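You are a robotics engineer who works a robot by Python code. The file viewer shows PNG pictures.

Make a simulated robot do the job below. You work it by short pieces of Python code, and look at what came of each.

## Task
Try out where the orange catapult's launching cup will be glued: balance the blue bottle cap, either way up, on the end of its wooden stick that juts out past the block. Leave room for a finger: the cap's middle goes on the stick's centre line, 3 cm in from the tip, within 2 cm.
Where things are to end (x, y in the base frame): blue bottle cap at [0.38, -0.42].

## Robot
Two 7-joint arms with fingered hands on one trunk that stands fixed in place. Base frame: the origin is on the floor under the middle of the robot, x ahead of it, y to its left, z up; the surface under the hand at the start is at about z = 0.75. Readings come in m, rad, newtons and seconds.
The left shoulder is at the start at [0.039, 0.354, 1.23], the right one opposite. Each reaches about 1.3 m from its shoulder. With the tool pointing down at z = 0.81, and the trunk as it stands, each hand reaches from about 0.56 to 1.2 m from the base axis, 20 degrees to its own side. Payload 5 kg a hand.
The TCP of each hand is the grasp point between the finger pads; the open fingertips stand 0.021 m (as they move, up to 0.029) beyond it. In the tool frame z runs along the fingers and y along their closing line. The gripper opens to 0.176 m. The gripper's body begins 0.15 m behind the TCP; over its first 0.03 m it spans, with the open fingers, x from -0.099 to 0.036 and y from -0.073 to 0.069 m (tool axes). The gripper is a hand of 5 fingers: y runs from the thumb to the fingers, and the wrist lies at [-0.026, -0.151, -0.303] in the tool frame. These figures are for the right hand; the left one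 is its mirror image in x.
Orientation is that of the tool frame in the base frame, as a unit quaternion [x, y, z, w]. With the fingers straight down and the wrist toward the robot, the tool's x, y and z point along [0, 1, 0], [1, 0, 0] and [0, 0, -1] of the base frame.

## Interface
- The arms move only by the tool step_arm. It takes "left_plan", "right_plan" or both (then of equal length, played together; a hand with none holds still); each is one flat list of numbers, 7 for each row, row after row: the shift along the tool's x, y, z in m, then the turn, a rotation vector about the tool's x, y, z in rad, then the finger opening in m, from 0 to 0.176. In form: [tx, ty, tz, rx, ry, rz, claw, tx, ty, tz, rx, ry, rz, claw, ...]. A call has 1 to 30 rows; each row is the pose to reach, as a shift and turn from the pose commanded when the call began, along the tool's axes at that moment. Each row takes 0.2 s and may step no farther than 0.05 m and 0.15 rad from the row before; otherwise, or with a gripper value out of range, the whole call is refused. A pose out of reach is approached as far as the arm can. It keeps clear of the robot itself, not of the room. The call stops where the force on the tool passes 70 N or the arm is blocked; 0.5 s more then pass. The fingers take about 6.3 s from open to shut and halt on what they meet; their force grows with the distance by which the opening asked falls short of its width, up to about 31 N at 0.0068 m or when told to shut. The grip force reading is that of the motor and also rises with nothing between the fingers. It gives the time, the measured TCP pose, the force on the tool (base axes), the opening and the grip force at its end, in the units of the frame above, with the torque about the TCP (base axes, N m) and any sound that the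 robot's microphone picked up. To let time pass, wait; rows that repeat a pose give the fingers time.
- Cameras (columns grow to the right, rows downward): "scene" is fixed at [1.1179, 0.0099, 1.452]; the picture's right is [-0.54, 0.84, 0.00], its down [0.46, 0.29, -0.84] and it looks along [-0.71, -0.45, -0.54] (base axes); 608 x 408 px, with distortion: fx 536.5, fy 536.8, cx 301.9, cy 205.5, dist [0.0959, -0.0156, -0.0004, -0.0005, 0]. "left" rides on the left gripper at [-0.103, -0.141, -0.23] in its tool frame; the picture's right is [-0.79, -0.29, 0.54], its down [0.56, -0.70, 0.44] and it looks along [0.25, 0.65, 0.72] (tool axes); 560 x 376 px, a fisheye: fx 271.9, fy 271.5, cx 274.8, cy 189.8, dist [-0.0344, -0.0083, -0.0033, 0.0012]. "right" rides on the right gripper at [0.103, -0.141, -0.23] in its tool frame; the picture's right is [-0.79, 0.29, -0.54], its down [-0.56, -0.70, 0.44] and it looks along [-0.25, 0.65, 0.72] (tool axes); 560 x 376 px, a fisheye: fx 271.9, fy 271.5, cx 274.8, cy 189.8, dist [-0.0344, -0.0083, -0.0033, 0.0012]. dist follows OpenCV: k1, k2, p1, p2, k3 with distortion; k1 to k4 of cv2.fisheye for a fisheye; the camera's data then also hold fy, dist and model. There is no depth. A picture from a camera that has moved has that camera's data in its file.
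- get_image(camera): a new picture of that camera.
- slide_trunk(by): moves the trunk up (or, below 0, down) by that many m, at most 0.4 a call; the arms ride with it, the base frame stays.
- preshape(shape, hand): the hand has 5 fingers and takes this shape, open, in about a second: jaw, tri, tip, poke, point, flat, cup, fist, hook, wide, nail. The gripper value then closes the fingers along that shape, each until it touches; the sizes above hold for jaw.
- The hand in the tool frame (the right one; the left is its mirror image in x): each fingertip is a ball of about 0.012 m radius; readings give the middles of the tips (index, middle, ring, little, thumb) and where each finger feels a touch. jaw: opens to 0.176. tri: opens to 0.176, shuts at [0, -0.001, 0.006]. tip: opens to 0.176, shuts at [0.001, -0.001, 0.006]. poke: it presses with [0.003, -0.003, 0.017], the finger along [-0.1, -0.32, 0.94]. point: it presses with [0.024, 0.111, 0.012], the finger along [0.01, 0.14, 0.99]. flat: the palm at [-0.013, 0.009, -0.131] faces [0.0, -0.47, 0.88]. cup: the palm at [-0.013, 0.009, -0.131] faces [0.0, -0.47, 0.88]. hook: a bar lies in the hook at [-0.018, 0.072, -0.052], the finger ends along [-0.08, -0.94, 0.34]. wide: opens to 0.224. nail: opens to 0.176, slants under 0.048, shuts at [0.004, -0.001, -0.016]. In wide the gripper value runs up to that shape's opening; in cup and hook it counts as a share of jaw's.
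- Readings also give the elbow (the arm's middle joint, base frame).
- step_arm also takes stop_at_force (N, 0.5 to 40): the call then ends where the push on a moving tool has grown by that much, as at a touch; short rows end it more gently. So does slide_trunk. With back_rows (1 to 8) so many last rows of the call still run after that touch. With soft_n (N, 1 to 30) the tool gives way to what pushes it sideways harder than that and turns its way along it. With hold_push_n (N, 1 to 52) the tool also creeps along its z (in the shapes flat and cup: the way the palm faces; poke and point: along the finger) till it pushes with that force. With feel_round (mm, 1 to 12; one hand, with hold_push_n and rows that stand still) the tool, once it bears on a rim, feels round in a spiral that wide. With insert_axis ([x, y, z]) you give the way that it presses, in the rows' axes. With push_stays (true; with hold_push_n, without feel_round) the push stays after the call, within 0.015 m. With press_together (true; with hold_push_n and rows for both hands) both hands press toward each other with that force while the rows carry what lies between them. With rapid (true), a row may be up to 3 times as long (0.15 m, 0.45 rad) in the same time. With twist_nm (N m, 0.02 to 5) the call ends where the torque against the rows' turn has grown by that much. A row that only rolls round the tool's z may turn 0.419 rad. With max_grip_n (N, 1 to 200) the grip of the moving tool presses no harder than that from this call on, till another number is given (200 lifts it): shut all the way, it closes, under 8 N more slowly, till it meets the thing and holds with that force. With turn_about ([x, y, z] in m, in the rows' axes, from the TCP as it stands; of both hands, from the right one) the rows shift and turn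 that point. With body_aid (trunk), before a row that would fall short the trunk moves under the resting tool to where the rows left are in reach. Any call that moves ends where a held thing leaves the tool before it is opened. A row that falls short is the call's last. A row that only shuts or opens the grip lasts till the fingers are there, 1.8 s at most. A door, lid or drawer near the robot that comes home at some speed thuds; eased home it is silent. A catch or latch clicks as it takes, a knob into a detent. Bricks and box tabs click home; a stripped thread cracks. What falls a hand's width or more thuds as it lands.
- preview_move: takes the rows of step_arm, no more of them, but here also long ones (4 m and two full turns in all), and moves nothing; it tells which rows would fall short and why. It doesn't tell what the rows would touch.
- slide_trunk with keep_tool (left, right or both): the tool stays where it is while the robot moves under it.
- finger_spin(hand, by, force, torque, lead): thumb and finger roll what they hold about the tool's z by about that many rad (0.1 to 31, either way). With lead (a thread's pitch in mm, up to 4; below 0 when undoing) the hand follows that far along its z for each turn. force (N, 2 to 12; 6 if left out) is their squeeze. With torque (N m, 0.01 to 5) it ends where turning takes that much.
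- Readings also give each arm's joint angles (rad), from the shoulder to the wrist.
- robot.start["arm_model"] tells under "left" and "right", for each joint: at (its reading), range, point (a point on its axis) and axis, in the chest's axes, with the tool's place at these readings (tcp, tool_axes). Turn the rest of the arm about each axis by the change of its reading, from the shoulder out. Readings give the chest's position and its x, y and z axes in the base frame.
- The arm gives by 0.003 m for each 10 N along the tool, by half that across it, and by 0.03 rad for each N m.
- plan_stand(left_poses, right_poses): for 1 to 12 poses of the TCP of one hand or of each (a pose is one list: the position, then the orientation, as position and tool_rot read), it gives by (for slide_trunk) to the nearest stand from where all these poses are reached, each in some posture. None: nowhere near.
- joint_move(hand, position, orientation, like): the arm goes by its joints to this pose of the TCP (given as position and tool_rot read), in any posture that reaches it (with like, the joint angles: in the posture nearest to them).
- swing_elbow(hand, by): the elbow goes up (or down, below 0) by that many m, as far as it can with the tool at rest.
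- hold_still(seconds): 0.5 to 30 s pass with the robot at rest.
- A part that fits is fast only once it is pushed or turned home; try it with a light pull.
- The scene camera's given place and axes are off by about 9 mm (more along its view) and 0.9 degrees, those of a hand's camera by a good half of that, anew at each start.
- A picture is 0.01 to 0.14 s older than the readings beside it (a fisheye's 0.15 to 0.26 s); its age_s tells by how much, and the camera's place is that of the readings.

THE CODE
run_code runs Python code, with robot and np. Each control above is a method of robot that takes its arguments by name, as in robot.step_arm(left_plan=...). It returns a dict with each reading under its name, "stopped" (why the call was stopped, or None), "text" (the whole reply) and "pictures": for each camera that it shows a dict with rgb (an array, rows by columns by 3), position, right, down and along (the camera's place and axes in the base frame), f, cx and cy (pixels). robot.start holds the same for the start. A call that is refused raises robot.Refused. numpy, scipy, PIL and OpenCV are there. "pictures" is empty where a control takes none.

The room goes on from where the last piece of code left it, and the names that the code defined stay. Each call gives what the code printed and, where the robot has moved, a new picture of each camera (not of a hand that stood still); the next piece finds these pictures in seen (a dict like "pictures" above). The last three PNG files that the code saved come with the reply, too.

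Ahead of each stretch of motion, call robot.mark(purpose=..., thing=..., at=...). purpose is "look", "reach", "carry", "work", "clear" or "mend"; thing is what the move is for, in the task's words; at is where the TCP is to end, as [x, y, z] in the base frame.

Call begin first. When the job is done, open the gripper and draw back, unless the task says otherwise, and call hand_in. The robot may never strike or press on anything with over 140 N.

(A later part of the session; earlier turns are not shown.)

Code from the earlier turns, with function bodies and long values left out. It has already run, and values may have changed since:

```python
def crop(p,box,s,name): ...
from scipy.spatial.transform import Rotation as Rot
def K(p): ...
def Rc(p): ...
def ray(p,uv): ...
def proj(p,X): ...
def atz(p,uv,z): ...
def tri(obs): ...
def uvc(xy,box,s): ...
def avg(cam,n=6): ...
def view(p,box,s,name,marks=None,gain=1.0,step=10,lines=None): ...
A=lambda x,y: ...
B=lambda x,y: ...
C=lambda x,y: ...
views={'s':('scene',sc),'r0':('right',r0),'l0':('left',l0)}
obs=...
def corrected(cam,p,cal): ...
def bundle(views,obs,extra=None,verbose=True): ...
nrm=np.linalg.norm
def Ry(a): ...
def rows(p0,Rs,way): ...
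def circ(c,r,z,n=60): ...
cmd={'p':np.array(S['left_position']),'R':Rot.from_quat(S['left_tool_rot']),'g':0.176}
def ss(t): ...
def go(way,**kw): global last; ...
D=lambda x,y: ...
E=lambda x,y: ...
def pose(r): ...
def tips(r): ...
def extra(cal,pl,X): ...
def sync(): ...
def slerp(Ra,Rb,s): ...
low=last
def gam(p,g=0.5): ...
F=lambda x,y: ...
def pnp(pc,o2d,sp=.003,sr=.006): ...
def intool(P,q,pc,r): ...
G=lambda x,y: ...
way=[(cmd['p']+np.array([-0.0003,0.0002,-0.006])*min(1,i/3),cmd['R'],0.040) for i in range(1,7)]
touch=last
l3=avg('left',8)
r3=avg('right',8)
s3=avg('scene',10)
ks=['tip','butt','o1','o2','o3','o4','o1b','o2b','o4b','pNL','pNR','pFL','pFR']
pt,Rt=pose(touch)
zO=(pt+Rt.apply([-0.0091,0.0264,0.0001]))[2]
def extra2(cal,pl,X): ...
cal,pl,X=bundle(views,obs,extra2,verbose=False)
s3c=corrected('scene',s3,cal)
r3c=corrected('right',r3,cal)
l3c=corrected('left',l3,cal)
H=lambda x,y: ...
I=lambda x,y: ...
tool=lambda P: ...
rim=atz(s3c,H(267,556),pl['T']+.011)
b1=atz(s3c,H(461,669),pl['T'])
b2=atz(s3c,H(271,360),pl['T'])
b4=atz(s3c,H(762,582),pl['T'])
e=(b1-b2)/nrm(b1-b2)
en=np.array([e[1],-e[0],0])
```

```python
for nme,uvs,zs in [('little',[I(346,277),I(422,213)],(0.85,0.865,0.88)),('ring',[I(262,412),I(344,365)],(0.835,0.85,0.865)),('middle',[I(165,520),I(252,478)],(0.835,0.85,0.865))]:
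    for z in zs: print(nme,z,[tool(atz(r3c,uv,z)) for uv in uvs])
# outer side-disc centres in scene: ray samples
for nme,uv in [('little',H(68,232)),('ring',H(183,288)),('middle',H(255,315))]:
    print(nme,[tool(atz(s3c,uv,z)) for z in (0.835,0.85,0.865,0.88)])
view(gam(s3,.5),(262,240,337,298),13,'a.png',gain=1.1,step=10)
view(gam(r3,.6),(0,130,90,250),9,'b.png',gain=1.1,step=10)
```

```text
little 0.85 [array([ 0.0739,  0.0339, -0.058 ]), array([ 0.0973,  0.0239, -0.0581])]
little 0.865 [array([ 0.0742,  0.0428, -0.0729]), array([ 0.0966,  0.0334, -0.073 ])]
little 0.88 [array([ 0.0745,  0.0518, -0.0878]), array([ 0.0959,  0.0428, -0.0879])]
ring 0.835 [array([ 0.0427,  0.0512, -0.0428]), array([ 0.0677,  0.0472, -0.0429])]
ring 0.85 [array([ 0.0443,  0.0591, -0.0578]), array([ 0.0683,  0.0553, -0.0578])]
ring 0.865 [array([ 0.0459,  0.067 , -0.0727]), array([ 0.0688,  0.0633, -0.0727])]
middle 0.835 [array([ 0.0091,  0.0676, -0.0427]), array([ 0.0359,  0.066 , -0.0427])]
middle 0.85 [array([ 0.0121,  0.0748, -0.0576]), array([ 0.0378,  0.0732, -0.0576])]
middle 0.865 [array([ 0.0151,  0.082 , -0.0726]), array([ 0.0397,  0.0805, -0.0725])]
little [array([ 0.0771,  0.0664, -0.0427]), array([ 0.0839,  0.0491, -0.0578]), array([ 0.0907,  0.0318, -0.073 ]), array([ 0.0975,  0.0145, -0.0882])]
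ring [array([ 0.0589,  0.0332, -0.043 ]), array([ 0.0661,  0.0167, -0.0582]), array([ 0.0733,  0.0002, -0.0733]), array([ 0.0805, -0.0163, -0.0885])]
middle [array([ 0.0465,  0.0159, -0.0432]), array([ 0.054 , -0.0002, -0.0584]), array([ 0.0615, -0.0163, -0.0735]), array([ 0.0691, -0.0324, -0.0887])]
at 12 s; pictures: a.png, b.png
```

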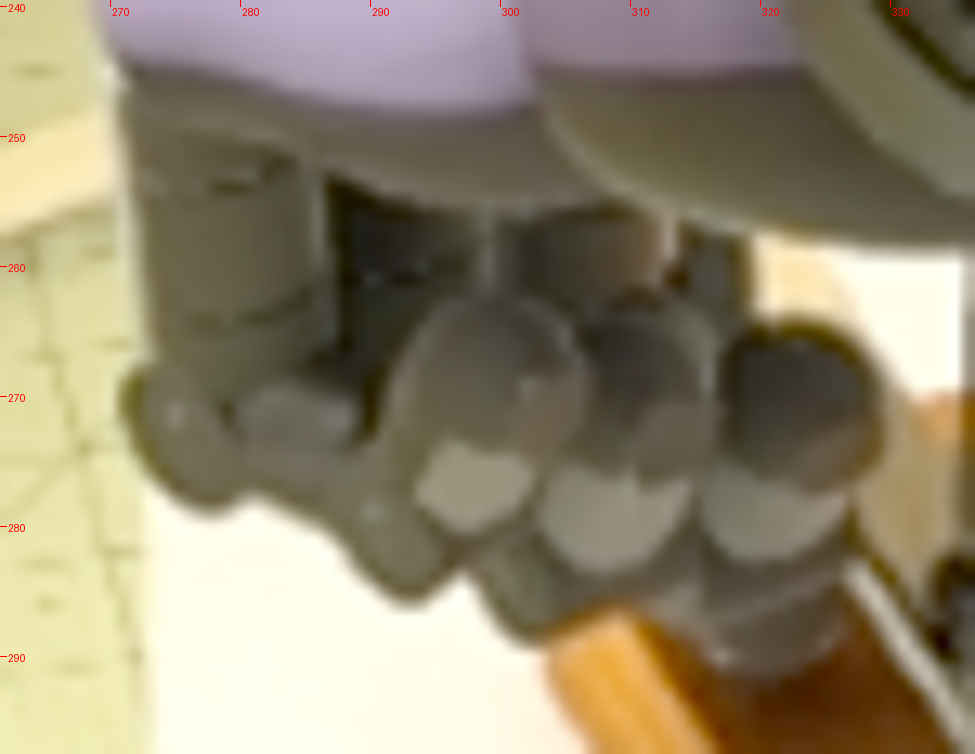

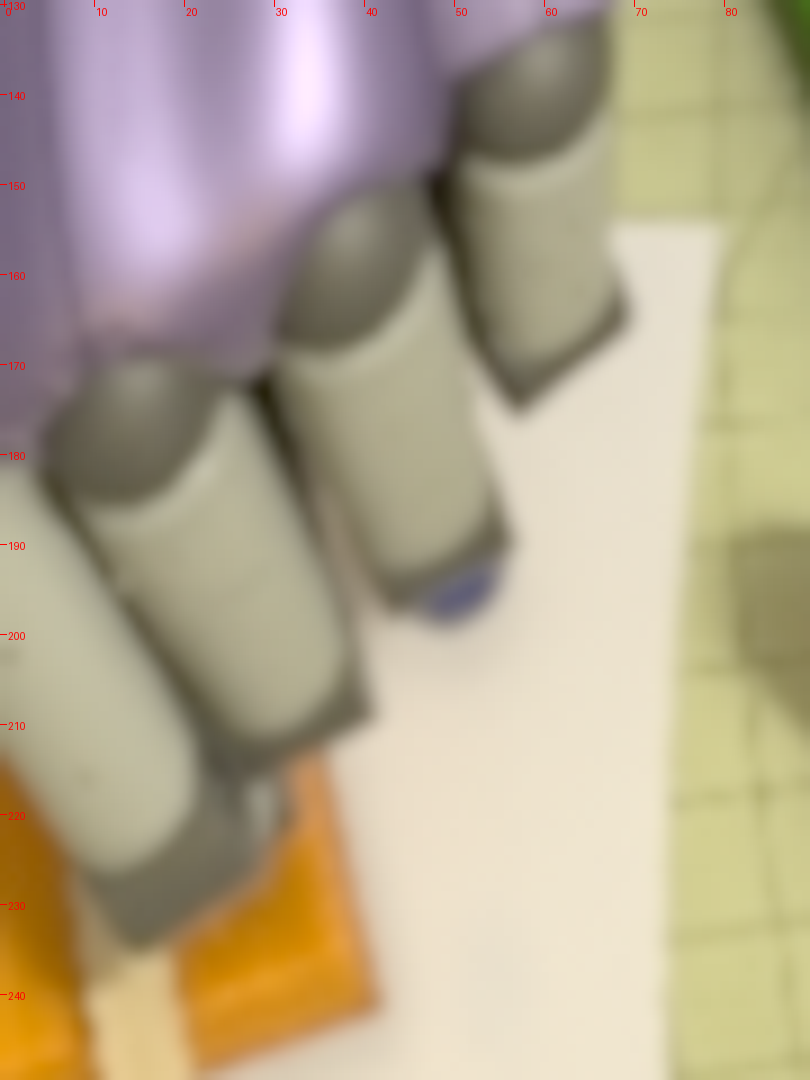

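```python
cmd.update(p=pt-np.array([0,0,0.0014]),R=pose(low)[1])
Rg2=Ry(np.radians(-125))*Rot.from_rotvec([np.radians(-3),0,0])
grip_pt=np.array([-0.0028,-0.0005,-0.011])
pg2=np.array([rim[0],rim[1],0])-Rg2.apply(grip_pt); pg2[2]=0.772
robot.mark(purpose='mend',thing='blue bottle cap',at=[round(float(v),4) for v in pg2])
sx=[0,0.02,0.15,0.4,0.66,0.86,0.97,1,1,1,1]
zz=[0.795,0.800,0.804,0.806,0.805,0.801,0.794,0.786,0.779,0.774,0.772]
way=[]
for i,(s,z) in enumerate(zip(sx,zz)):
    p=cmd['p']+(pg2-cmd['p'])*s;p[2]=z
    way.append((p,slerp(cmd['R'],Rg2,s),0.040 if i<3 else 0.045))
go(way)
hov2=last
l4=avg('left',8);s4=avg('scene',8);r4=avg('right',6)
l4c=corrected('left',l4,cal);s4c=corrected('scene',s4,cal);r4c=corrected('right',r4,cal)
print(pg2,tips(last)[[0,4]])
view(gam(l4,.55),(205,80,440,376),4,'a.png',gain=1.1,step=20,marks=proj(l4c,list(tips(last)[[0,4]])+[X[k] for k in ['pNL','pNR','pFL','pFR','fold','n1']]),lines=[proj(l4c,circ(rim,.0145,z)) for z in (pl['T'],rim[2])])
view(gam(s4,.5),(220,260,350,360),8,'b.png',gain=1.1,step=10,marks=proj(s4c,tips(last)))
view(gam(r4,.7),(0,120,150,290),6,'c.png',gain=1.1,step=20)
```

```text
time_s: 14.3
left_position: [0.5106, -0.3847, 0.7701]
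left_tool_rot: [0.954, -0.298, -0.009, 0.026]
left_contact_force: [0.1, -0.6, 0.2]
left_moment: [0.01, 0.04, -0.03]
left_grip_width: 0.0469
left_gripper_force: 0.0
left_shape: nail
left_fingertips: [[-0.0024, 0.0353, -0.0145], [0.0152, -0.0077, -0.0826], [0.0442, -0.0121, -0.0959], [0.0633, -0.0139, -0.108], [-0.002, -0.0355, -0.0169]]
left_joint angles: [1.326, -0.278, -1.501, 1.101, 1.761, -1.108, -0.941]
left_elbow: [0.4859, 0.178, 1.0843]
left joints allow a turn about the tool's z of: [0.175, -1.92]
trunk travel left (down, up): [-0.39, 0.411]
chest position: [0.0374, 0.0004, 1.2322]
chest axes: [[0.996, 0.0001, -0.0896], [-0.0001, 1.0, 0.0001], [0.0896, -0.0001, 0.996]]
[ 0.5094 -0.3847  0.772 ] [[ 0.489  -0.4117  0.7865]
 [ 0.5297 -0.3537  0.785 ]]
at 14 s; pictures: scene, left, a.png, b.png, c.png
```

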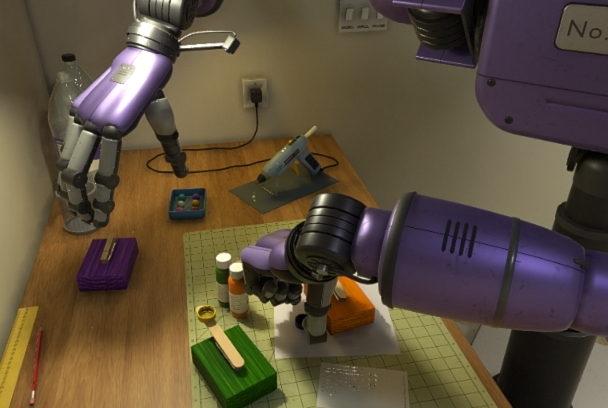

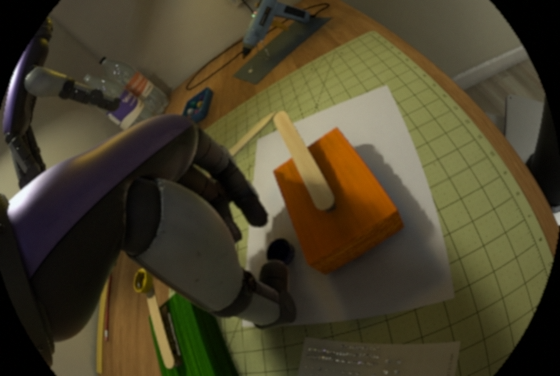

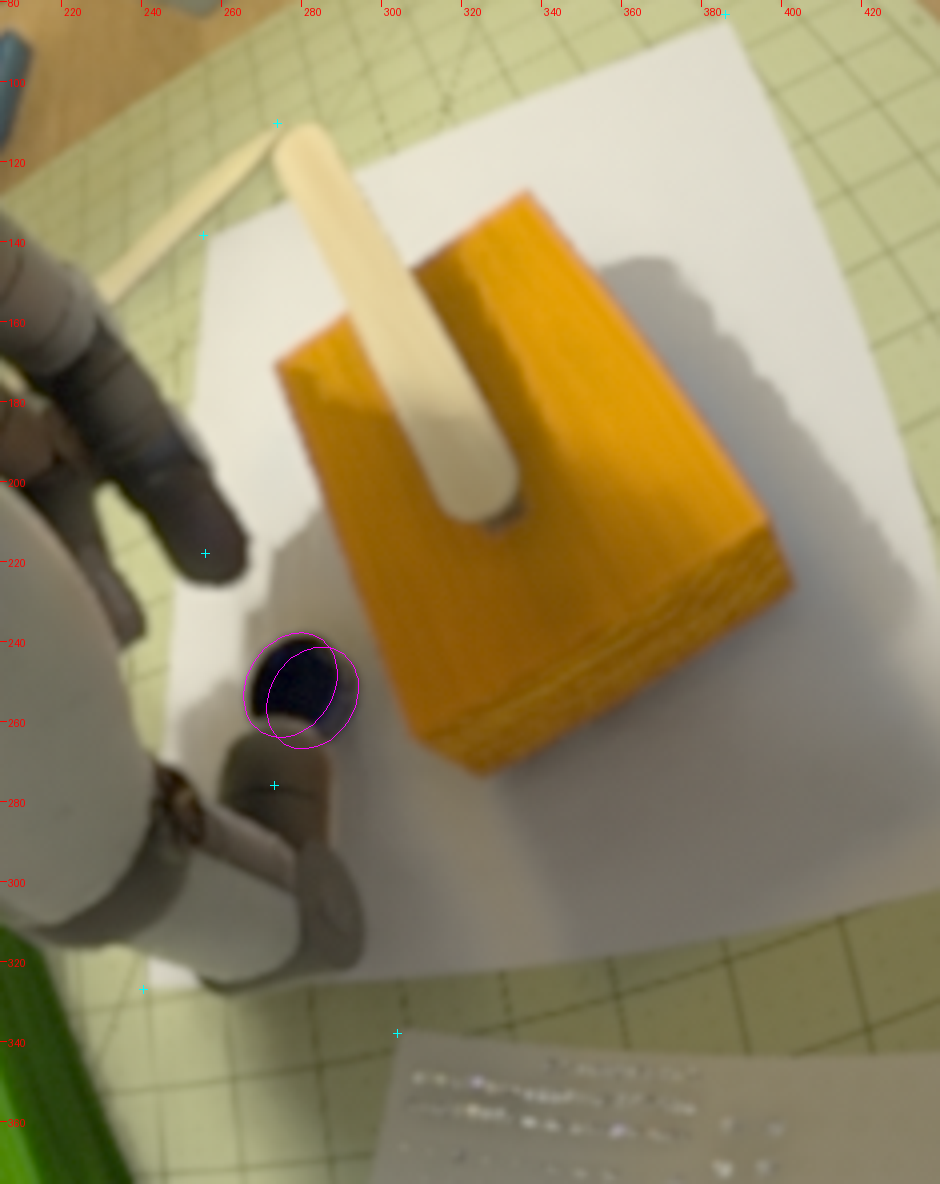

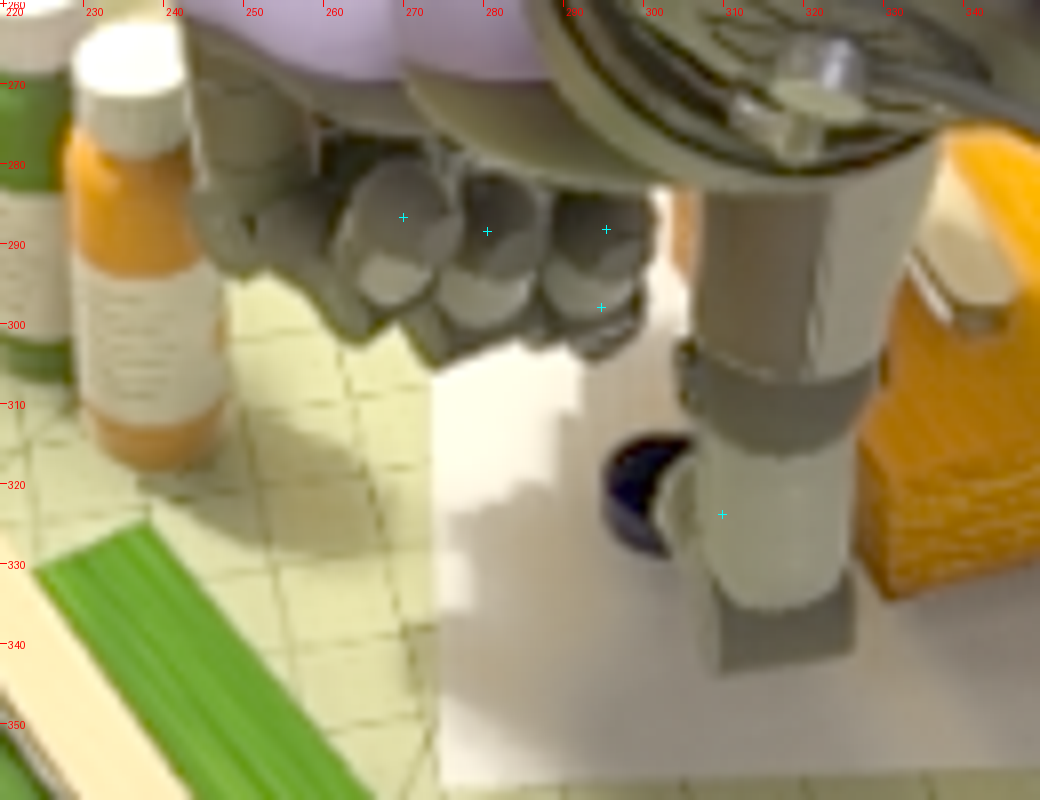

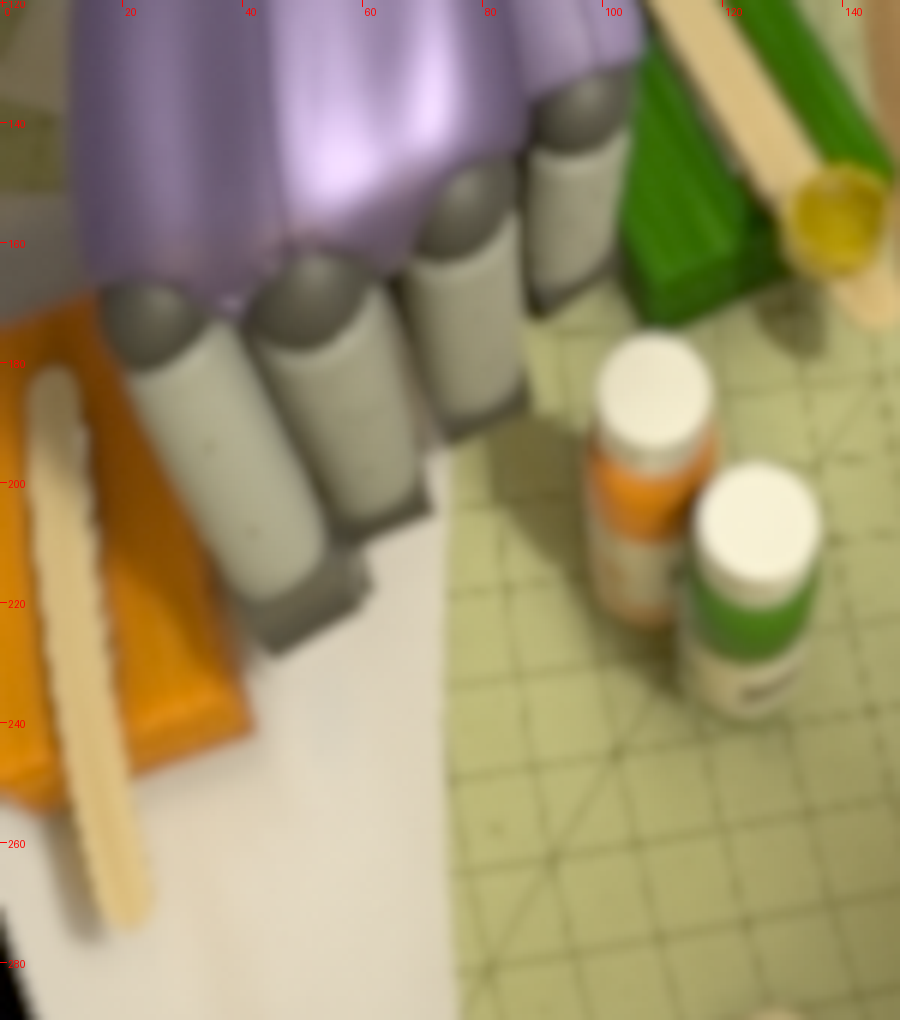

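```python
J=lambda x,y:uvc((x,y),(205,80),4); L=lambda x,y:uvc((x,y),(0,120),6); M=lambda x,y:uvc((x,y),(220,260),8)
views.update(l4=('left',l4),r4=('right',r4),s4=('scene',s4))
for k,v in {'pFR':J(728,20),'pFL':J(210,237),'pNL':J(148,988),'n1':J(399,1031)}.items(): obs[k][0]['l4']=v
obs['bo'][0]['r4']=L(655,389);obs['bg'][0]['r4']=L(758,520)
obs.update({'tip2':({'l4':J(290,129),'r4':L(131,930)},None),'butt2':({'l4':J(494,516),'r4':L(54,365),'s4':M(993,305)},None),
'q1':({'l4':J(412,738),'s4':M(890,481)},'O'),'q1b':({'l4':J(483,779),'s4':M(890,603)},'T'),'q2':({'l4':J(273,364)},'O'),'q3':({'l4':J(528,186)},'O'),'q4':({'l4':J(768,519),'s4':H(771,474)},'O'),'q4b':({'l4':J(797,588),'s4':H(762,582)},'T'),'q2b':({'r4':L(254,732),'s4':H(271,360)},'T')})
cal,pl,X=bundle(views,obs,extra2,verbose=True)
l4c=corrected('left',l4,cal);s4c=corrected('scene',s4,cal);r4c=corrected('right',r4,cal);s3c=corrected('scene',s3,cal)
rim=atz(s3c,H(267,556),pl['T']+.011)
q=pnp(l4c,{k:o[0]['l4'] for k,o in obs.items() if 'l4' in o[0]})
print(rim,intool([rim,rim-[0,0,.011]],q,l4c,hov2))
view(gam(l4,.45),(240,200,320,290),10,'a.png',gain=1.3,step=10,marks=proj(l4c,tips(hov2)[[0,4]]),lines=[proj(q,circ(rim,.0145,z)) for z in (pl['T'],rim[2])])
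```

```text
{'scene': array([-0.0075, -0.0016, -0.0038,  0.0242,  0.0023, -0.0035]), 'right': array([ 0.0028,  0.0021, -0.0143,  0.    , -0.0013, -0.0045]), 'left': array([ 0.0049, -0.0011,  0.0059, -0.0005,  0.0023, -0.0074])} {'B': np.float64(0.8625388338131466), 'G': np.float64(0.7901778257168202), 'O': np.float64(0.7915347679661568), 'T': np.float64(0.7536770274471163)} {'B': np.float64(0.0010162074438998235), 'G': np.float64(0.0008437577253044894), 'O': np.float64(0.0003200420852121004), 'T': np.float64(0.0007129171577187093)}
pNL [ 0.6019 -0.3784  0.7537] [0.0006 0.0006 0.0008] {'s': [-0.2, 0.2], 'r0': [-0.3, 0.2], 'l0': [-0.6, 0.5], 'l1': [0.6, 0.2], 'l2': [-0.3, -0.5], 'l4': [-0.9, 0.0]}
pNR [ 0.4763 -0.2031  0.7537] [0.0004 0.0004 0.0008] {'s': [0.1, -0.0], 'l0': [-0.2, -0.4], 'l1': [0.7, 0.3], 'l2': [-0.3, -0.3]}
pFL [ 0.3752 -0.5414  0.7532] [0.0009 0.0008 0.0008] {'s': [0.4, 0.1], 'r0': [-0.4, -0.3], 'l2': [-0.5, -0.5], 'l4': [-1.1, -0.3]}
pFR [ 0.25   -0.3656  0.7534] [0.0009 0.0008 0.0008] {'s': [0.4, -0.4], 'l1': [0.7, 0.9], 'l2': [-0.5, -0.2], 'l4': [-0.4, -0.9]}
n1 [ 0.5674 -0.3083  0.7536] [0.0005 0.0005 0.0008] {'s': [-0.3, -0.2], 'r0': [-0.2, -0.3], 'l0': [-0.1, 0.2], 'l1': [0.9, -0.3], 'l2': [-0.3, -0.2], 'l4': [-0.2, 0.3]}
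n2 [ 0.507  -0.1797  0.7537] [0.0004 0.0004 0.0008] {'s': [-0.1, -0.1], 'l0': [-0.4, -0.4], 'l1': [0.4, -0.0], 'l2': [-0.2, -0.2]}
n3 [ 0.6467 -0.2707  0.7537] [0.0008 0.0009 0.0008] {'r0': [-0.2, 0.1], 'l0': [-0.1, -0.1]}
n4 [ 0.5859 -0.1418  0.7536] [0.0007 0.0007 0.0008] {'r0': [0.1, -0.2], 'l0': [0.1, 0.1]}
matFL [ 0.4085 -0.7705  0.7537] [0.0016 0.0017 0.0008] {'s': [0.4, 0.0], 'r0': [0.3, -0.1]}
matNL [ 0.8391 -0.3388  0.7537] [0.0013 0.0013 0.0008] {'r0': [0.3, 0.1], 'l0': [-0.1, 0.3]}
spot [ 0.6547 -0.3063  0.7537] [0.0008 0.0008 0.0008] {'s': [-0.2, -0.2], 'l0': [-0.2, 0.1]}
g1 [ 0.6822 -0.4902  0.79  ] [0.001  0.0011 0.0009] {'s': [-0.1, -0.4], 'r0': [0.1, -0.4], 'l0': [-0.1, 0.2]}
g2 [ 0.6019 -0.4552  0.7903] [0.0009 0.0009 0.0009] {'s': [0.1, 0.1], 'r0': [0.6, -0.1], 'l0': [0.0, 0.4]}
g3 [ 0.6506 -0.3397  0.7901] [0.0008 0.0008 0.0009] {'s': [0.3, 0.1], 'r0': [0.2, -0.4], 'l0': [0.4, -0.2]}
g4 [ 0.7312 -0.374   0.7903] [0.0009 0.0009 0.0009] {'s': [0.0, 0.3], 'r0': [-0.1, 0.4], 'l0': [0.1, -0.1]}
g3b [ 0.6514 -0.3405  0.7539] [0.0009 0.0009 0.0008] {'s': [-0.2, 0.5], 'l0': [0.4, 0.3]}
o1 [ 0.5019 -0.3247  0.7914] [0.0006 0.0006 0.0005] {'s': [-0.2, -0.9], 'r0': [-0.3, -0.1], 'l0': [0.1, -0.9], 'l1': [0.8, 0.2]}
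o2 [ 0.4307 -0.424   0.7915] [0.0017 0.0013 0.0005] {'s': [-0.0, -0.0]}
o3 [ 0.3596 -0.3736  0.7915] [0.0009 0.0009 0.0005] {'s': [-0.2, -0.2], 'l1': [1.0, 1.0], 'l2': [-0.5, -0.8]}
o4 [ 0.4327 -0.2726  0.7915] [0.0015 0.0011 0.0005] {'s': [-0.0, -0.0]}
o2b [ 0.4292 -0.4249  0.7538] [0.001  0.0009 0.0008] {'s': [0.1, 0.4], 'r0': [0.1, 0.2]}
o4b [ 0.4313 -0.2736  0.7537] [0.0005 0.0005 0.0008] {'s': [-0.1, 0.2], 'l0': [-0.1, 0.1], 'l1': [0.4, 0.6], 'l2': [-0.4, -0.7]}
bo [ 0.5475 -0.4966  0.8625] [0.0009 0.0009 0.001 ] {'s': [-0.4, -0.1], 'r0': [-0.1, -0.1], 'r4': [-0.1, 0.0]}
bg [ 0.5378 -0.5347  0.8626] [0.001  0.0009 0.001 ] {'s': [0.1, 0.1], 'r0': [-0.2, 0.1], 'r4': [0.2, -0.1]}
ycap [ 0.6353 -0.4941  0.8268] [0.0011 0.001  0.0012] {'s': [-0.2, -0.0], 'r0': [-0.2, 0.0]}
gbutt [ 0.6836 -0.3846  0.8061] [0.0008 0.0009 0.001 ] {'s': [0.3, -0.1], 'r0': [0.5, 0.1], 'l0': [-0.1, 0.0]}
cap [ 0.4687 -0.3517  0.8025] [0.0009 0.0009 0.0012] {'s': [-0.3, 0.1], 'r0': [-0.4, -0.0]}
tip [ 0.3645 -0.4455  0.8161] [0.0009 0.0009 0.001 ] {'s': [-0.3, -0.6], 'r0': [0.6, -0.3], 'l1': [1.3, 1.1], 'l2': [-0.2, -1.4]}
butt [ 0.4551 -0.3245  0.8046] [0.0006 0.0007 0.001 ] {'s': [-0.1, 0.3], 'r0': [-0.1, 0.0], 'l1': [1.4, 0.4], 'l2': [-1.0, -0.5]}
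fold [ 0.3177 -0.5408  0.755 ] [0.0011 0.0011 0.0013] {'s': [-0.2, -0.1], 'r0': [-0.1, 0.1], 'l1': [0.7, 0.7], 'l2': [-0.4, -0.5]}
o1b [ 0.502  -0.3233  0.7538] [0.0006 0.0007 0.0008] {'s': [-0.5, 0.4], 'l1': [1.1, 0.5], 'l2': [-0.4, -0.7]}
tip2 [ 0.3684 -0.447   0.8146] [0.0009 0.0009 0.001 ] {'l4': [0.0, -0.0], 'r4': [0.1, -0.0]}
butt2 [ 0.4576 -0.3255  0.8049] [0.0006 0.0007 0.001 ] {'l4': [-0.4, 0.2], 'r4': [-0.7, 0.4], 's4': [0.5, 0.2]}
q1 [ 0.505  -0.3248  0.7914] [0.0006 0.0007 0.0005] {'l4': [-0.2, 0.1], 's4': [0.5, -0.3]}
q1b [ 0.5048 -0.3247  0.7537] [0.0006 0.0007 0.0008] {'l4': [0.1, -0.0], 's4': [-0.1, 0.1]}
q2 [ 0.4341 -0.4232  0.7915] [0.0008 0.0012 0.0005] {'l4': [0.0, 0.0]}
q3 [ 0.3637 -0.3738  0.7915] [0.001  0.0011 0.0005] {'l4': [0.0, 0.0]}
q4 [ 0.435  -0.2749  0.7915] [0.0006 0.0006 0.0005] {'l4': [0.1, 0.1], 's4': [-0.0, -0.4]}
q4b [ 0.4346 -0.2749  0.7536] [0.0006 0.0006 0.0008] {'l4': [0.1, 0.1], 's4': [-0.1, -0.3]}
q2b [ 0.4334 -0.4268  0.7539] [0.0011 0.001  0.0008] {'r4': [0.4, 0.5], 's4': [0.4, 1.0]}
pnp [0.0003 0.0007 0.0002] [ 0.0015 -0.002  -0.    ] {'pNL': [-0.5, -0.1], 'pFL': [-0.6, -0.0], 'pFR': [-0.2, -0.6], 'n1': [-0.0, 0.0], 'tip2': [0.4, 0.3], 'butt2': [-0.3, 0.1], 'q1': [0.0, -0.1], 'q1b': [0.3, -0.2], 'q2': [0.4, 0.2], 'q3': [0.2, 0.2], 'q4': [0.0, 0.0], 'q4b': [0.1, 0.0]}
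[ 0.5075 -0.3822  0.7647] (array([[-0.004 , -0.0003,  0.0061],
       [-0.004 , -0.001 ,  0.0171]]), array([[ 0.5073, -0.3824,  0.764 ],
       [ 0.5073, -0.3824,  0.753 ]]))
at 14 s; pictures: a.png
```

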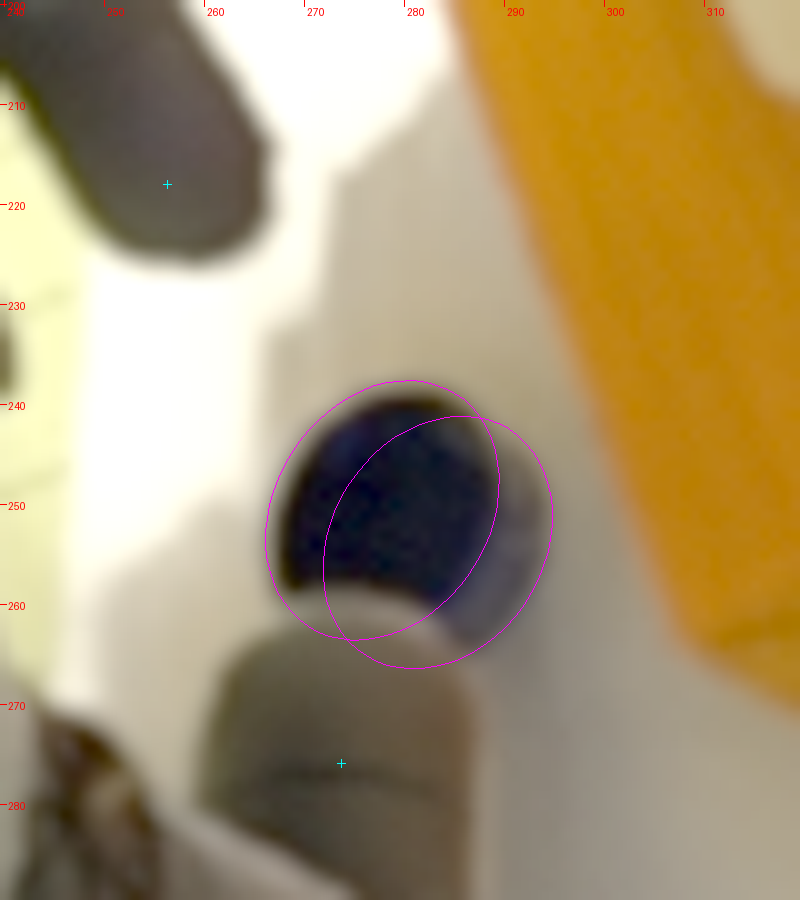

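```python
sync()
base=cmd['p']+cmd['R'].apply([-0.0014,0,0])
robot.mark(purpose='mend',thing='blue bottle cap',at=[round(float(base[0]),4),round(float(base[1]),4),0.752])
zs=[0.767,0.764,0.761,0.7588,0.7572,0.7562]+list(np.arange(0.7555,0.7494,-0.0005))
way=[]
for i,z in enumerate(zs):
    p=cmd['p']+(base-cmd['p'])*min(1,(i+1)/2);p[2]=z; way.append((p,cmd['R'],0.041))
go(way,stop_at_force=1.5)
t2=last
l5=avg('left',8);s5=avg('scene',6)
l5c=corrected('left',l5,cal);s5c=corrected('scene',s5,cal)
print(tips(last)[[0,4]])
view(gam(l5,.45),(235,195,315,290),9,'a.png',gain=1.3,step=10,marks=proj(l5c,tips(last)[[0,4]]),lines=[proj(l5c,circ(rim,.0145,z)) for z in (pl['T'],rim[2])])
view(gam(s5,.5),(270,295,340,360),12,'b.png',gain=1.1,step=10,marks=proj(s5c,tips(last)[[0,4]]),lines=[proj(s5c,circ(rim,.0145,z)) for z in (pl['T'],rim[2])])
```

```text
time_s: 17.7
left_position: [0.5092, -0.3834, 0.7515]
left_tool_rot: [0.954, -0.299, -0.01, 0.025]
left_contact_force: [0.7, -1.1, 1.4]
left_moment: [0.04, -0.01, 0.01]
left_grip_width: 0.0407
left_gripper_force: 0.0
left_shape: nail
left_fingertips: [[-0.0029, 0.0328, -0.015], [0.0155, -0.0072, -0.0832], [0.0426, -0.0121, -0.0959], [0.0641, -0.0149, -0.1084], [-0.0019, -0.0348, -0.017]]
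left_joint angles: [1.304, -0.278, -1.506, 1.091, 1.749, -1.101, -0.956]
left_elbow: [0.4831, 0.181, 1.0739]
left joints allow a turn about the tool's z of: [0.175, -1.92]
trunk travel left (down, up): [-0.39, 0.411]
chest position: [0.0374, 0.0002, 1.2322]
chest axes: [[0.996, 0.0001, -0.0896], [0.0, 1.0, 0.0002], [0.0896, -0.0002, 0.996]]
stopped in row 15 (left hand): the force on the tool changed by as much as was asked; the commanded pose now lies on the row's line, as far along as the tool got
[[ 0.4886 -0.408   0.7683]
 [ 0.528  -0.3531  0.7666]]
at 18 s; pictures: scene, left, a.png, b.png
```

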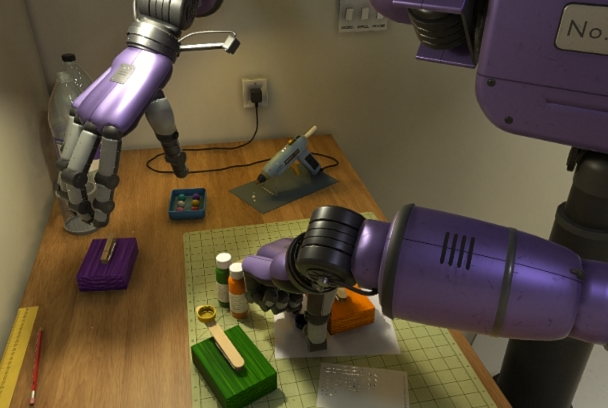

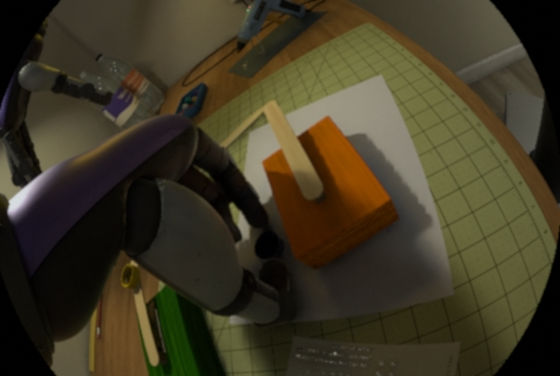

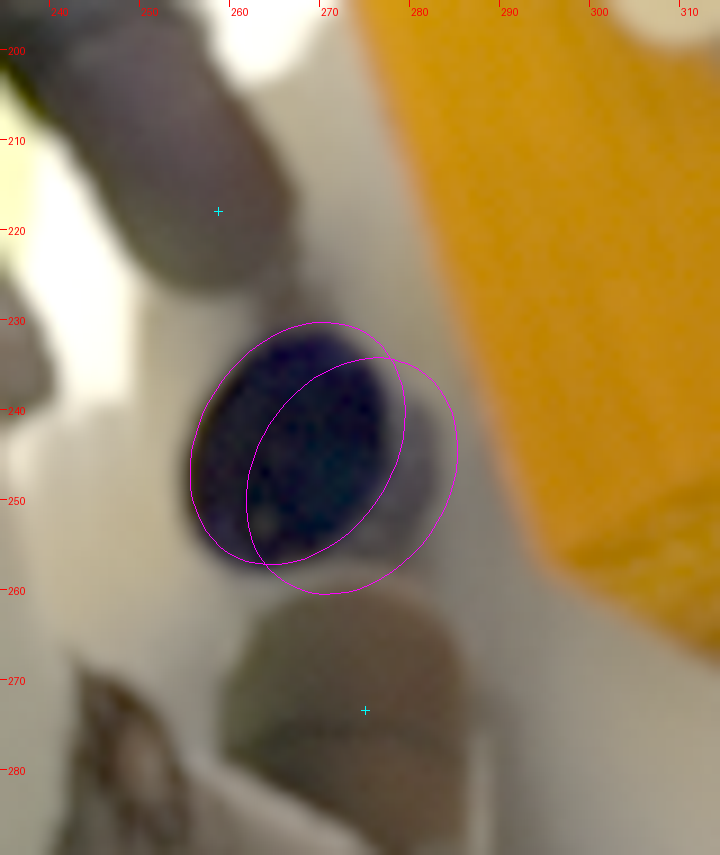

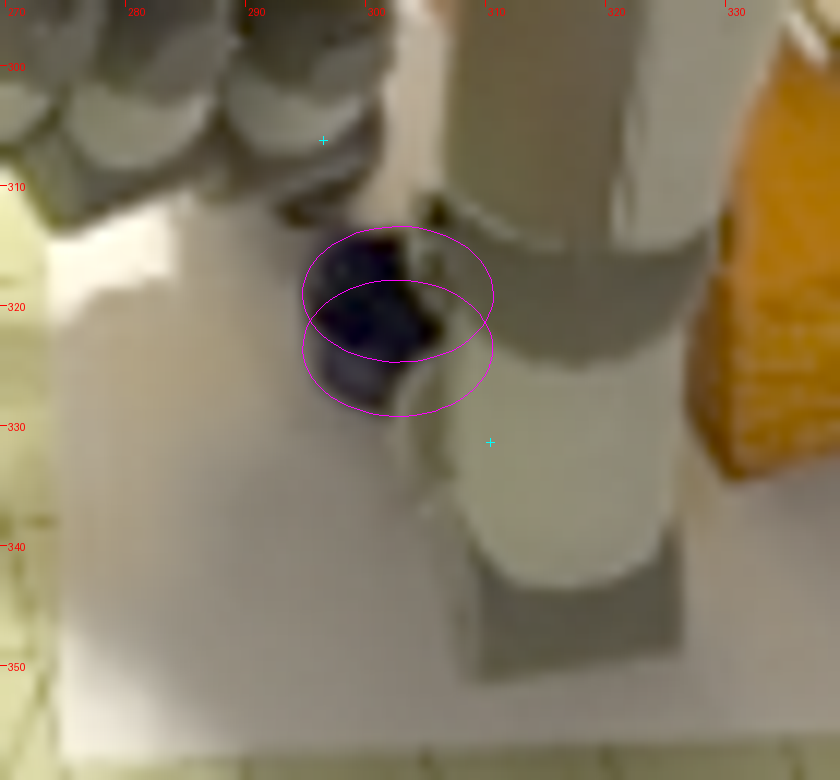

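```python
sync()
robot.mark(purpose='mend',thing='blue bottle cap',at=[round(float(v),4) for v in cmd['p']])
go([(cmd['p'],cmd['R'],0.0)]*2,max_grip_n=4)
gr=last
l6=avg('left',8);s6=avg('scene',6)
l6c=corrected('left',l6,cal);s6c=corrected('scene',s6,cal)
print(tips(last)[[0,4]])
view(gam(l6,.45),(235,195,315,290),9,'a.png',gain=1.3,step=10,marks=proj(l6c,tips(last)[[0,4]]),lines=[proj(l6c,circ(rim,.0145,z)) for z in (pl['T'],rim[2])])
view(gam(s6,.5),(270,295,340,360),12,'b.png',gain=1.1,step=10,marks=proj(s6c,tips(last)[[0,4]]),lines=[proj(s6c,circ(rim,.0145,z)) for z in (pl['T'],rim[2])])
```

```text
time_s: 19.4
left_position: [0.5089, -0.3835, 0.7515]
left_tool_rot: [0.954, -0.299, -0.01, 0.027]
left_contact_force: [-0.6, -0.8, -0.3]
left_mean force: [0.08, -0.23, 0.19]
left_moment: [-0.01, -0.02, 0.02]
left_grip_width: 0.0246
left_gripper_force: 4.0
left_shape: nail
left_fingertips: [[-0.004, 0.0239, -0.0161], [0.0147, -0.006, -0.0954], [0.0434, -0.0124, -0.1087], [0.0645, -0.0125, -0.1181], [-0.0031, -0.0279, -0.017]]
left_touch: [[-0.0047, 0.0146, -0.014], -, -, -, [-0.0027, -0.0163, -0.0154]]
left_joint angles: [1.302, -0.278, -1.506, 1.093, 1.747, -1.1, -0.956]
left_elbow: [0.4826, 0.1813, 1.0743]
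left joints allow a turn about the tool's z of: [0.175, -1.92]
trunk travel left (down, up): [-0.39, 0.411]
chest position: [0.0374, 0.0002, 1.2322]
chest axes: [[0.996, 0.0, -0.0897], [0.0, 1.0, 0.0002], [0.0897, -0.0002, 0.996]]
[[ 0.4926 -0.4001  0.769 ]
 [ 0.5228 -0.3581  0.7669]]
at 19 s; pictures: scene, left, a.png, b.png
```

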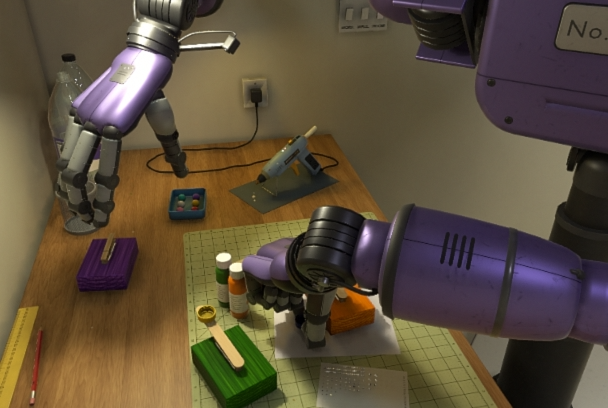

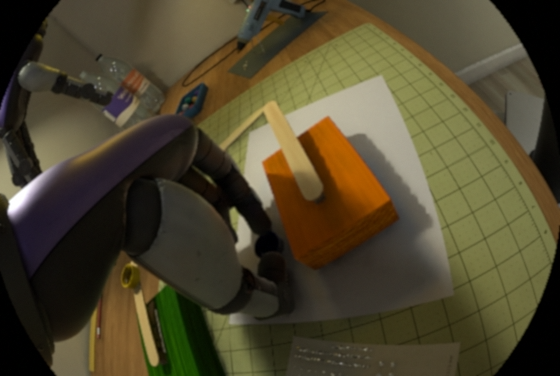

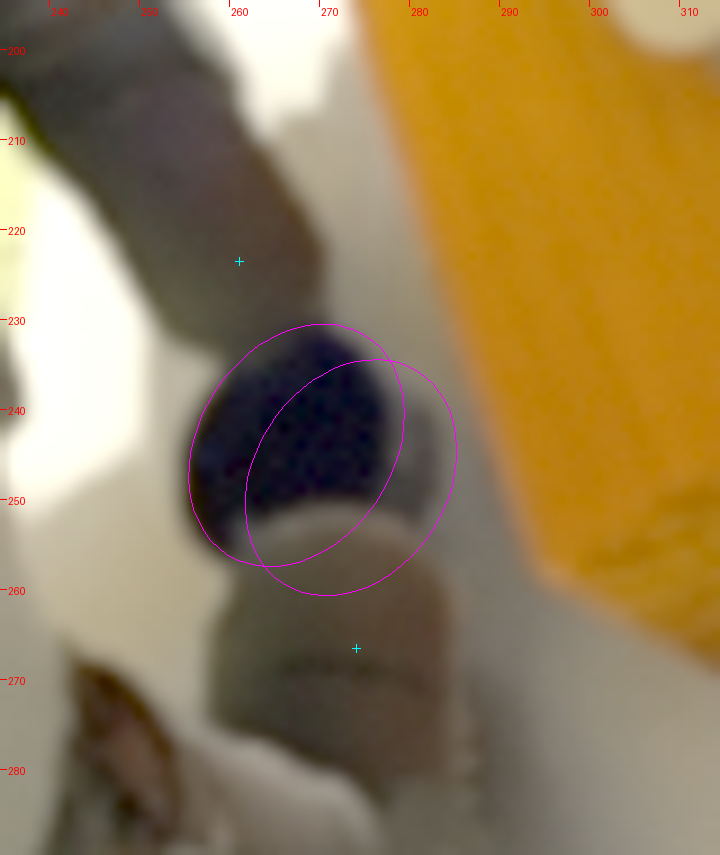

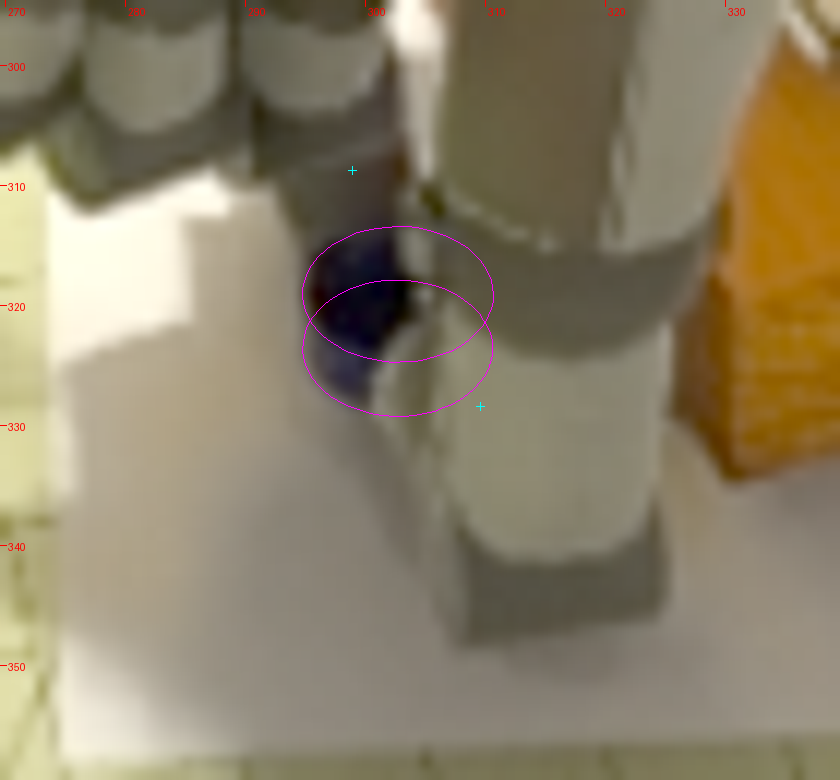

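```python
pgr,Rgr=pose(gr)
capT=np.array([-0.003,-0.0012,-0.0015])   # bottom centre of the cap in the tool frame
tipP=np.array([0.3682,-0.4472,0.8152]); buttP=X['butt2']
u3=(buttP-tipP)/nrm(buttP-tipP); slope=-np.arcsin(u3[2]); u=np.array([u3[0],u3[1],0]);u/=nrm(u); n=np.array([u[1],-u[0],0])
tgt=tipP+0.03*u3; print(tgt,np.degrees(slope),np.degrees(np.arctan2(u[1],u[0])))
Rtilt=Rot.from_rotvec(-n*slope); print('check',Rtilt.apply(u),u3)
for dy in (0,50,60,70):
    Rp=Rtilt*Rot.from_rotvec([0,0,np.radians(dy)])*Rgr
    pp=tgt-Rp.apply(capT)
    way=[(pgr+[0,0,.08],Rgr,0),(pp+[0,0,.025],Rp,0),(pp,Rp,0),(pp+[0,0,.06],Rp,0.045),(pp+[0.03,0.04,.14],Rp,0.045)]
    print(dy,robot.preview_move(left_plan=rows(pgr,Rgr,way))['text'])
```

```text
[ 0.3859 -0.4231  0.8132] 3.8966890201244957 53.69716391921394
check [ 0.5907  0.804  -0.068 ] [ 0.5907  0.804  -0.068 ]
0 every row is in reach
left fingertips at the last pose, as now bent (base frame): [[0.4, -0.402, 0.97], [0.439, -0.381, 1.046], [0.466, -0.39, 1.058], [0.484, -0.402, 1.068], [0.431, -0.36, 0.966]]
50 every row is in reach
left fingertips at the last pose, as now bent (base frame): [[0.421, -0.406, 0.969], [0.433, -0.364, 1.045], [0.458, -0.35, 1.056], [0.479, -0.343, 1.065], [0.408, -0.356, 0.966]]
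60 every row is in reach
left fingertips at the last pose, as now bent (base frame): [[0.425, -0.405, 0.969], [0.43, -0.362, 1.045], [0.453, -0.343, 1.056], [0.472, -0.333, 1.064], [0.403, -0.358, 0.966]]
70 every row is in reach
left fingertips at the last pose, as now bent (base frame): [[0.428, -0.403, 0.969], [0.427, -0.36, 1.045], [0.446, -0.338, 1.056], [0.464, -0.325, 1.064], [0.399, -0.36, 0.967]]
at 19 s; pictures: scene
```

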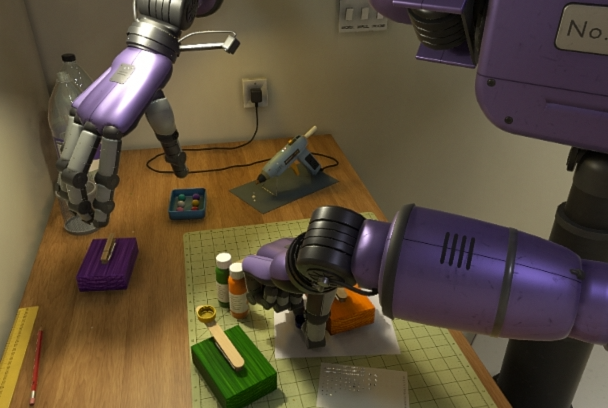

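```python
sync()
Rp=Rtilt*Rot.from_rotvec([0,0,np.radians(60)])*Rgr
pp=tgt-Rp.apply(capT); ph=pp+[0,0,.013]
robot.mark(purpose='carry',thing='blue bottle cap',at=[round(float(v),4) for v in pp])
from scipy.interpolate import PchipInterpolator
N=26
zf=PchipInterpolator([0,1,8,11,15,20,25,26],[pgr[2],pgr[2]+.004,0.812,0.832,0.840,0.837,ph[2]+.0005,ph[2]])
way=[]
for i in range(1,N+1):
    s=ss((i-8)/16); p=pgr+(ph-pgr)*s; p[2]=float(zf(i)); way.append((p,slerp(Rgr,Rp,s),0.0))
go(way)
h3=last; print(ph,Rp.as_quat())
l7=avg('left',10);s7=avg('scene',10);r7=avg('right',8)
l7c=corrected('left',l7,cal);s7c=corrected('scene',s7,cal);r7c=corrected('right',r7,cal)
def capcirc(r):
    p,R=pose(r); Rr=R*Rgr.inv(); c=p+R.apply(capT)
    return [c+Rr.apply(circ([0,0],.0148,z)) for z in (0,.0115)]
def stick():
    t=np.linspace(-np.pi/2,np.pi/2,12);w=.0092
    a=[tipP+u3*w-u3*w*np.cos(k)+n*w*np.sin(k) for k in t]; b=[buttP-u3*w+u3*w*np.cos(k)-n*w*np.sin(k) for k in t]
    return np.concatenate([a,np.linspace(a[-1],b[0],10),b,np.linspace(b[-1],a[0],10)])
view(gam(l7,.55),(200,130,420,376),5,'a.png',gain=1.1,step=20,marks=proj(l7c,list(tips(last)[[0,4]])+[X[k] for k in ['pNR','pFR','q1','q2','q3','q4']]),lines=[proj(l7c,c) for c in capcirc(last)+[stick()]])
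view(gam(s7,.6),(280,215,380,315),10,'b.png',gain=1.1,step=10,marks=proj(s7c,tips(last)),lines=[proj(s7c,c) for c in capcirc(last)+[stick()]])
view(gam(r7,.7),(0,150,110,330),6,'c.png',gain=1.1,step=20,lines=[proj(r7c,c) for c in capcirc(last)+[stick()]])
```

```text
time_s: 25.1
left_position: [0.39, -0.4226, 0.825]
left_tool_rot: [0.975, 0.216, -0.019, 0.051]
left_contact_force: [0.1, 0.5, 0.1]
left_moment: [-0.02, -0.01, 0.02]
left_grip_width: 0.0246
left_gripper_force: 3.9
left_shape: nail
left_fingertips: [[-0.004, 0.0239, -0.0161], [0.0152, -0.0061, -0.0971], [0.0443, -0.0093, -0.1089], [0.0638, -0.0113, -0.1176], [-0.0031, -0.0279, -0.017]]
left_touch: [[-0.0036, 0.0146, -0.0141], -, -, -, [-0.0031, -0.0156, -0.0149]]
left_joint angles: [1.342, -0.258, -1.611, 1.731, 0.73, -1.147, 0.962]
left_elbow: [0.4888, 0.1906, 1.0898]
left joints allow a turn about the tool's z of: [1.396, -0.524]
trunk travel left (down, up): [-0.39, 0.411]
chest position: [0.0352, -0.0009, 1.2324]
chest axes: [[0.996, 0.0, -0.0892], [0.0, 1.0, 0.0001], [0.0892, -0.0001, 0.996]]
[ 0.3891 -0.423   0.8246] [ 0.9743  0.2186 -0.0208  0.0507]
at 25 s; pictures: scene, left, a.png, b.png, c.png
```

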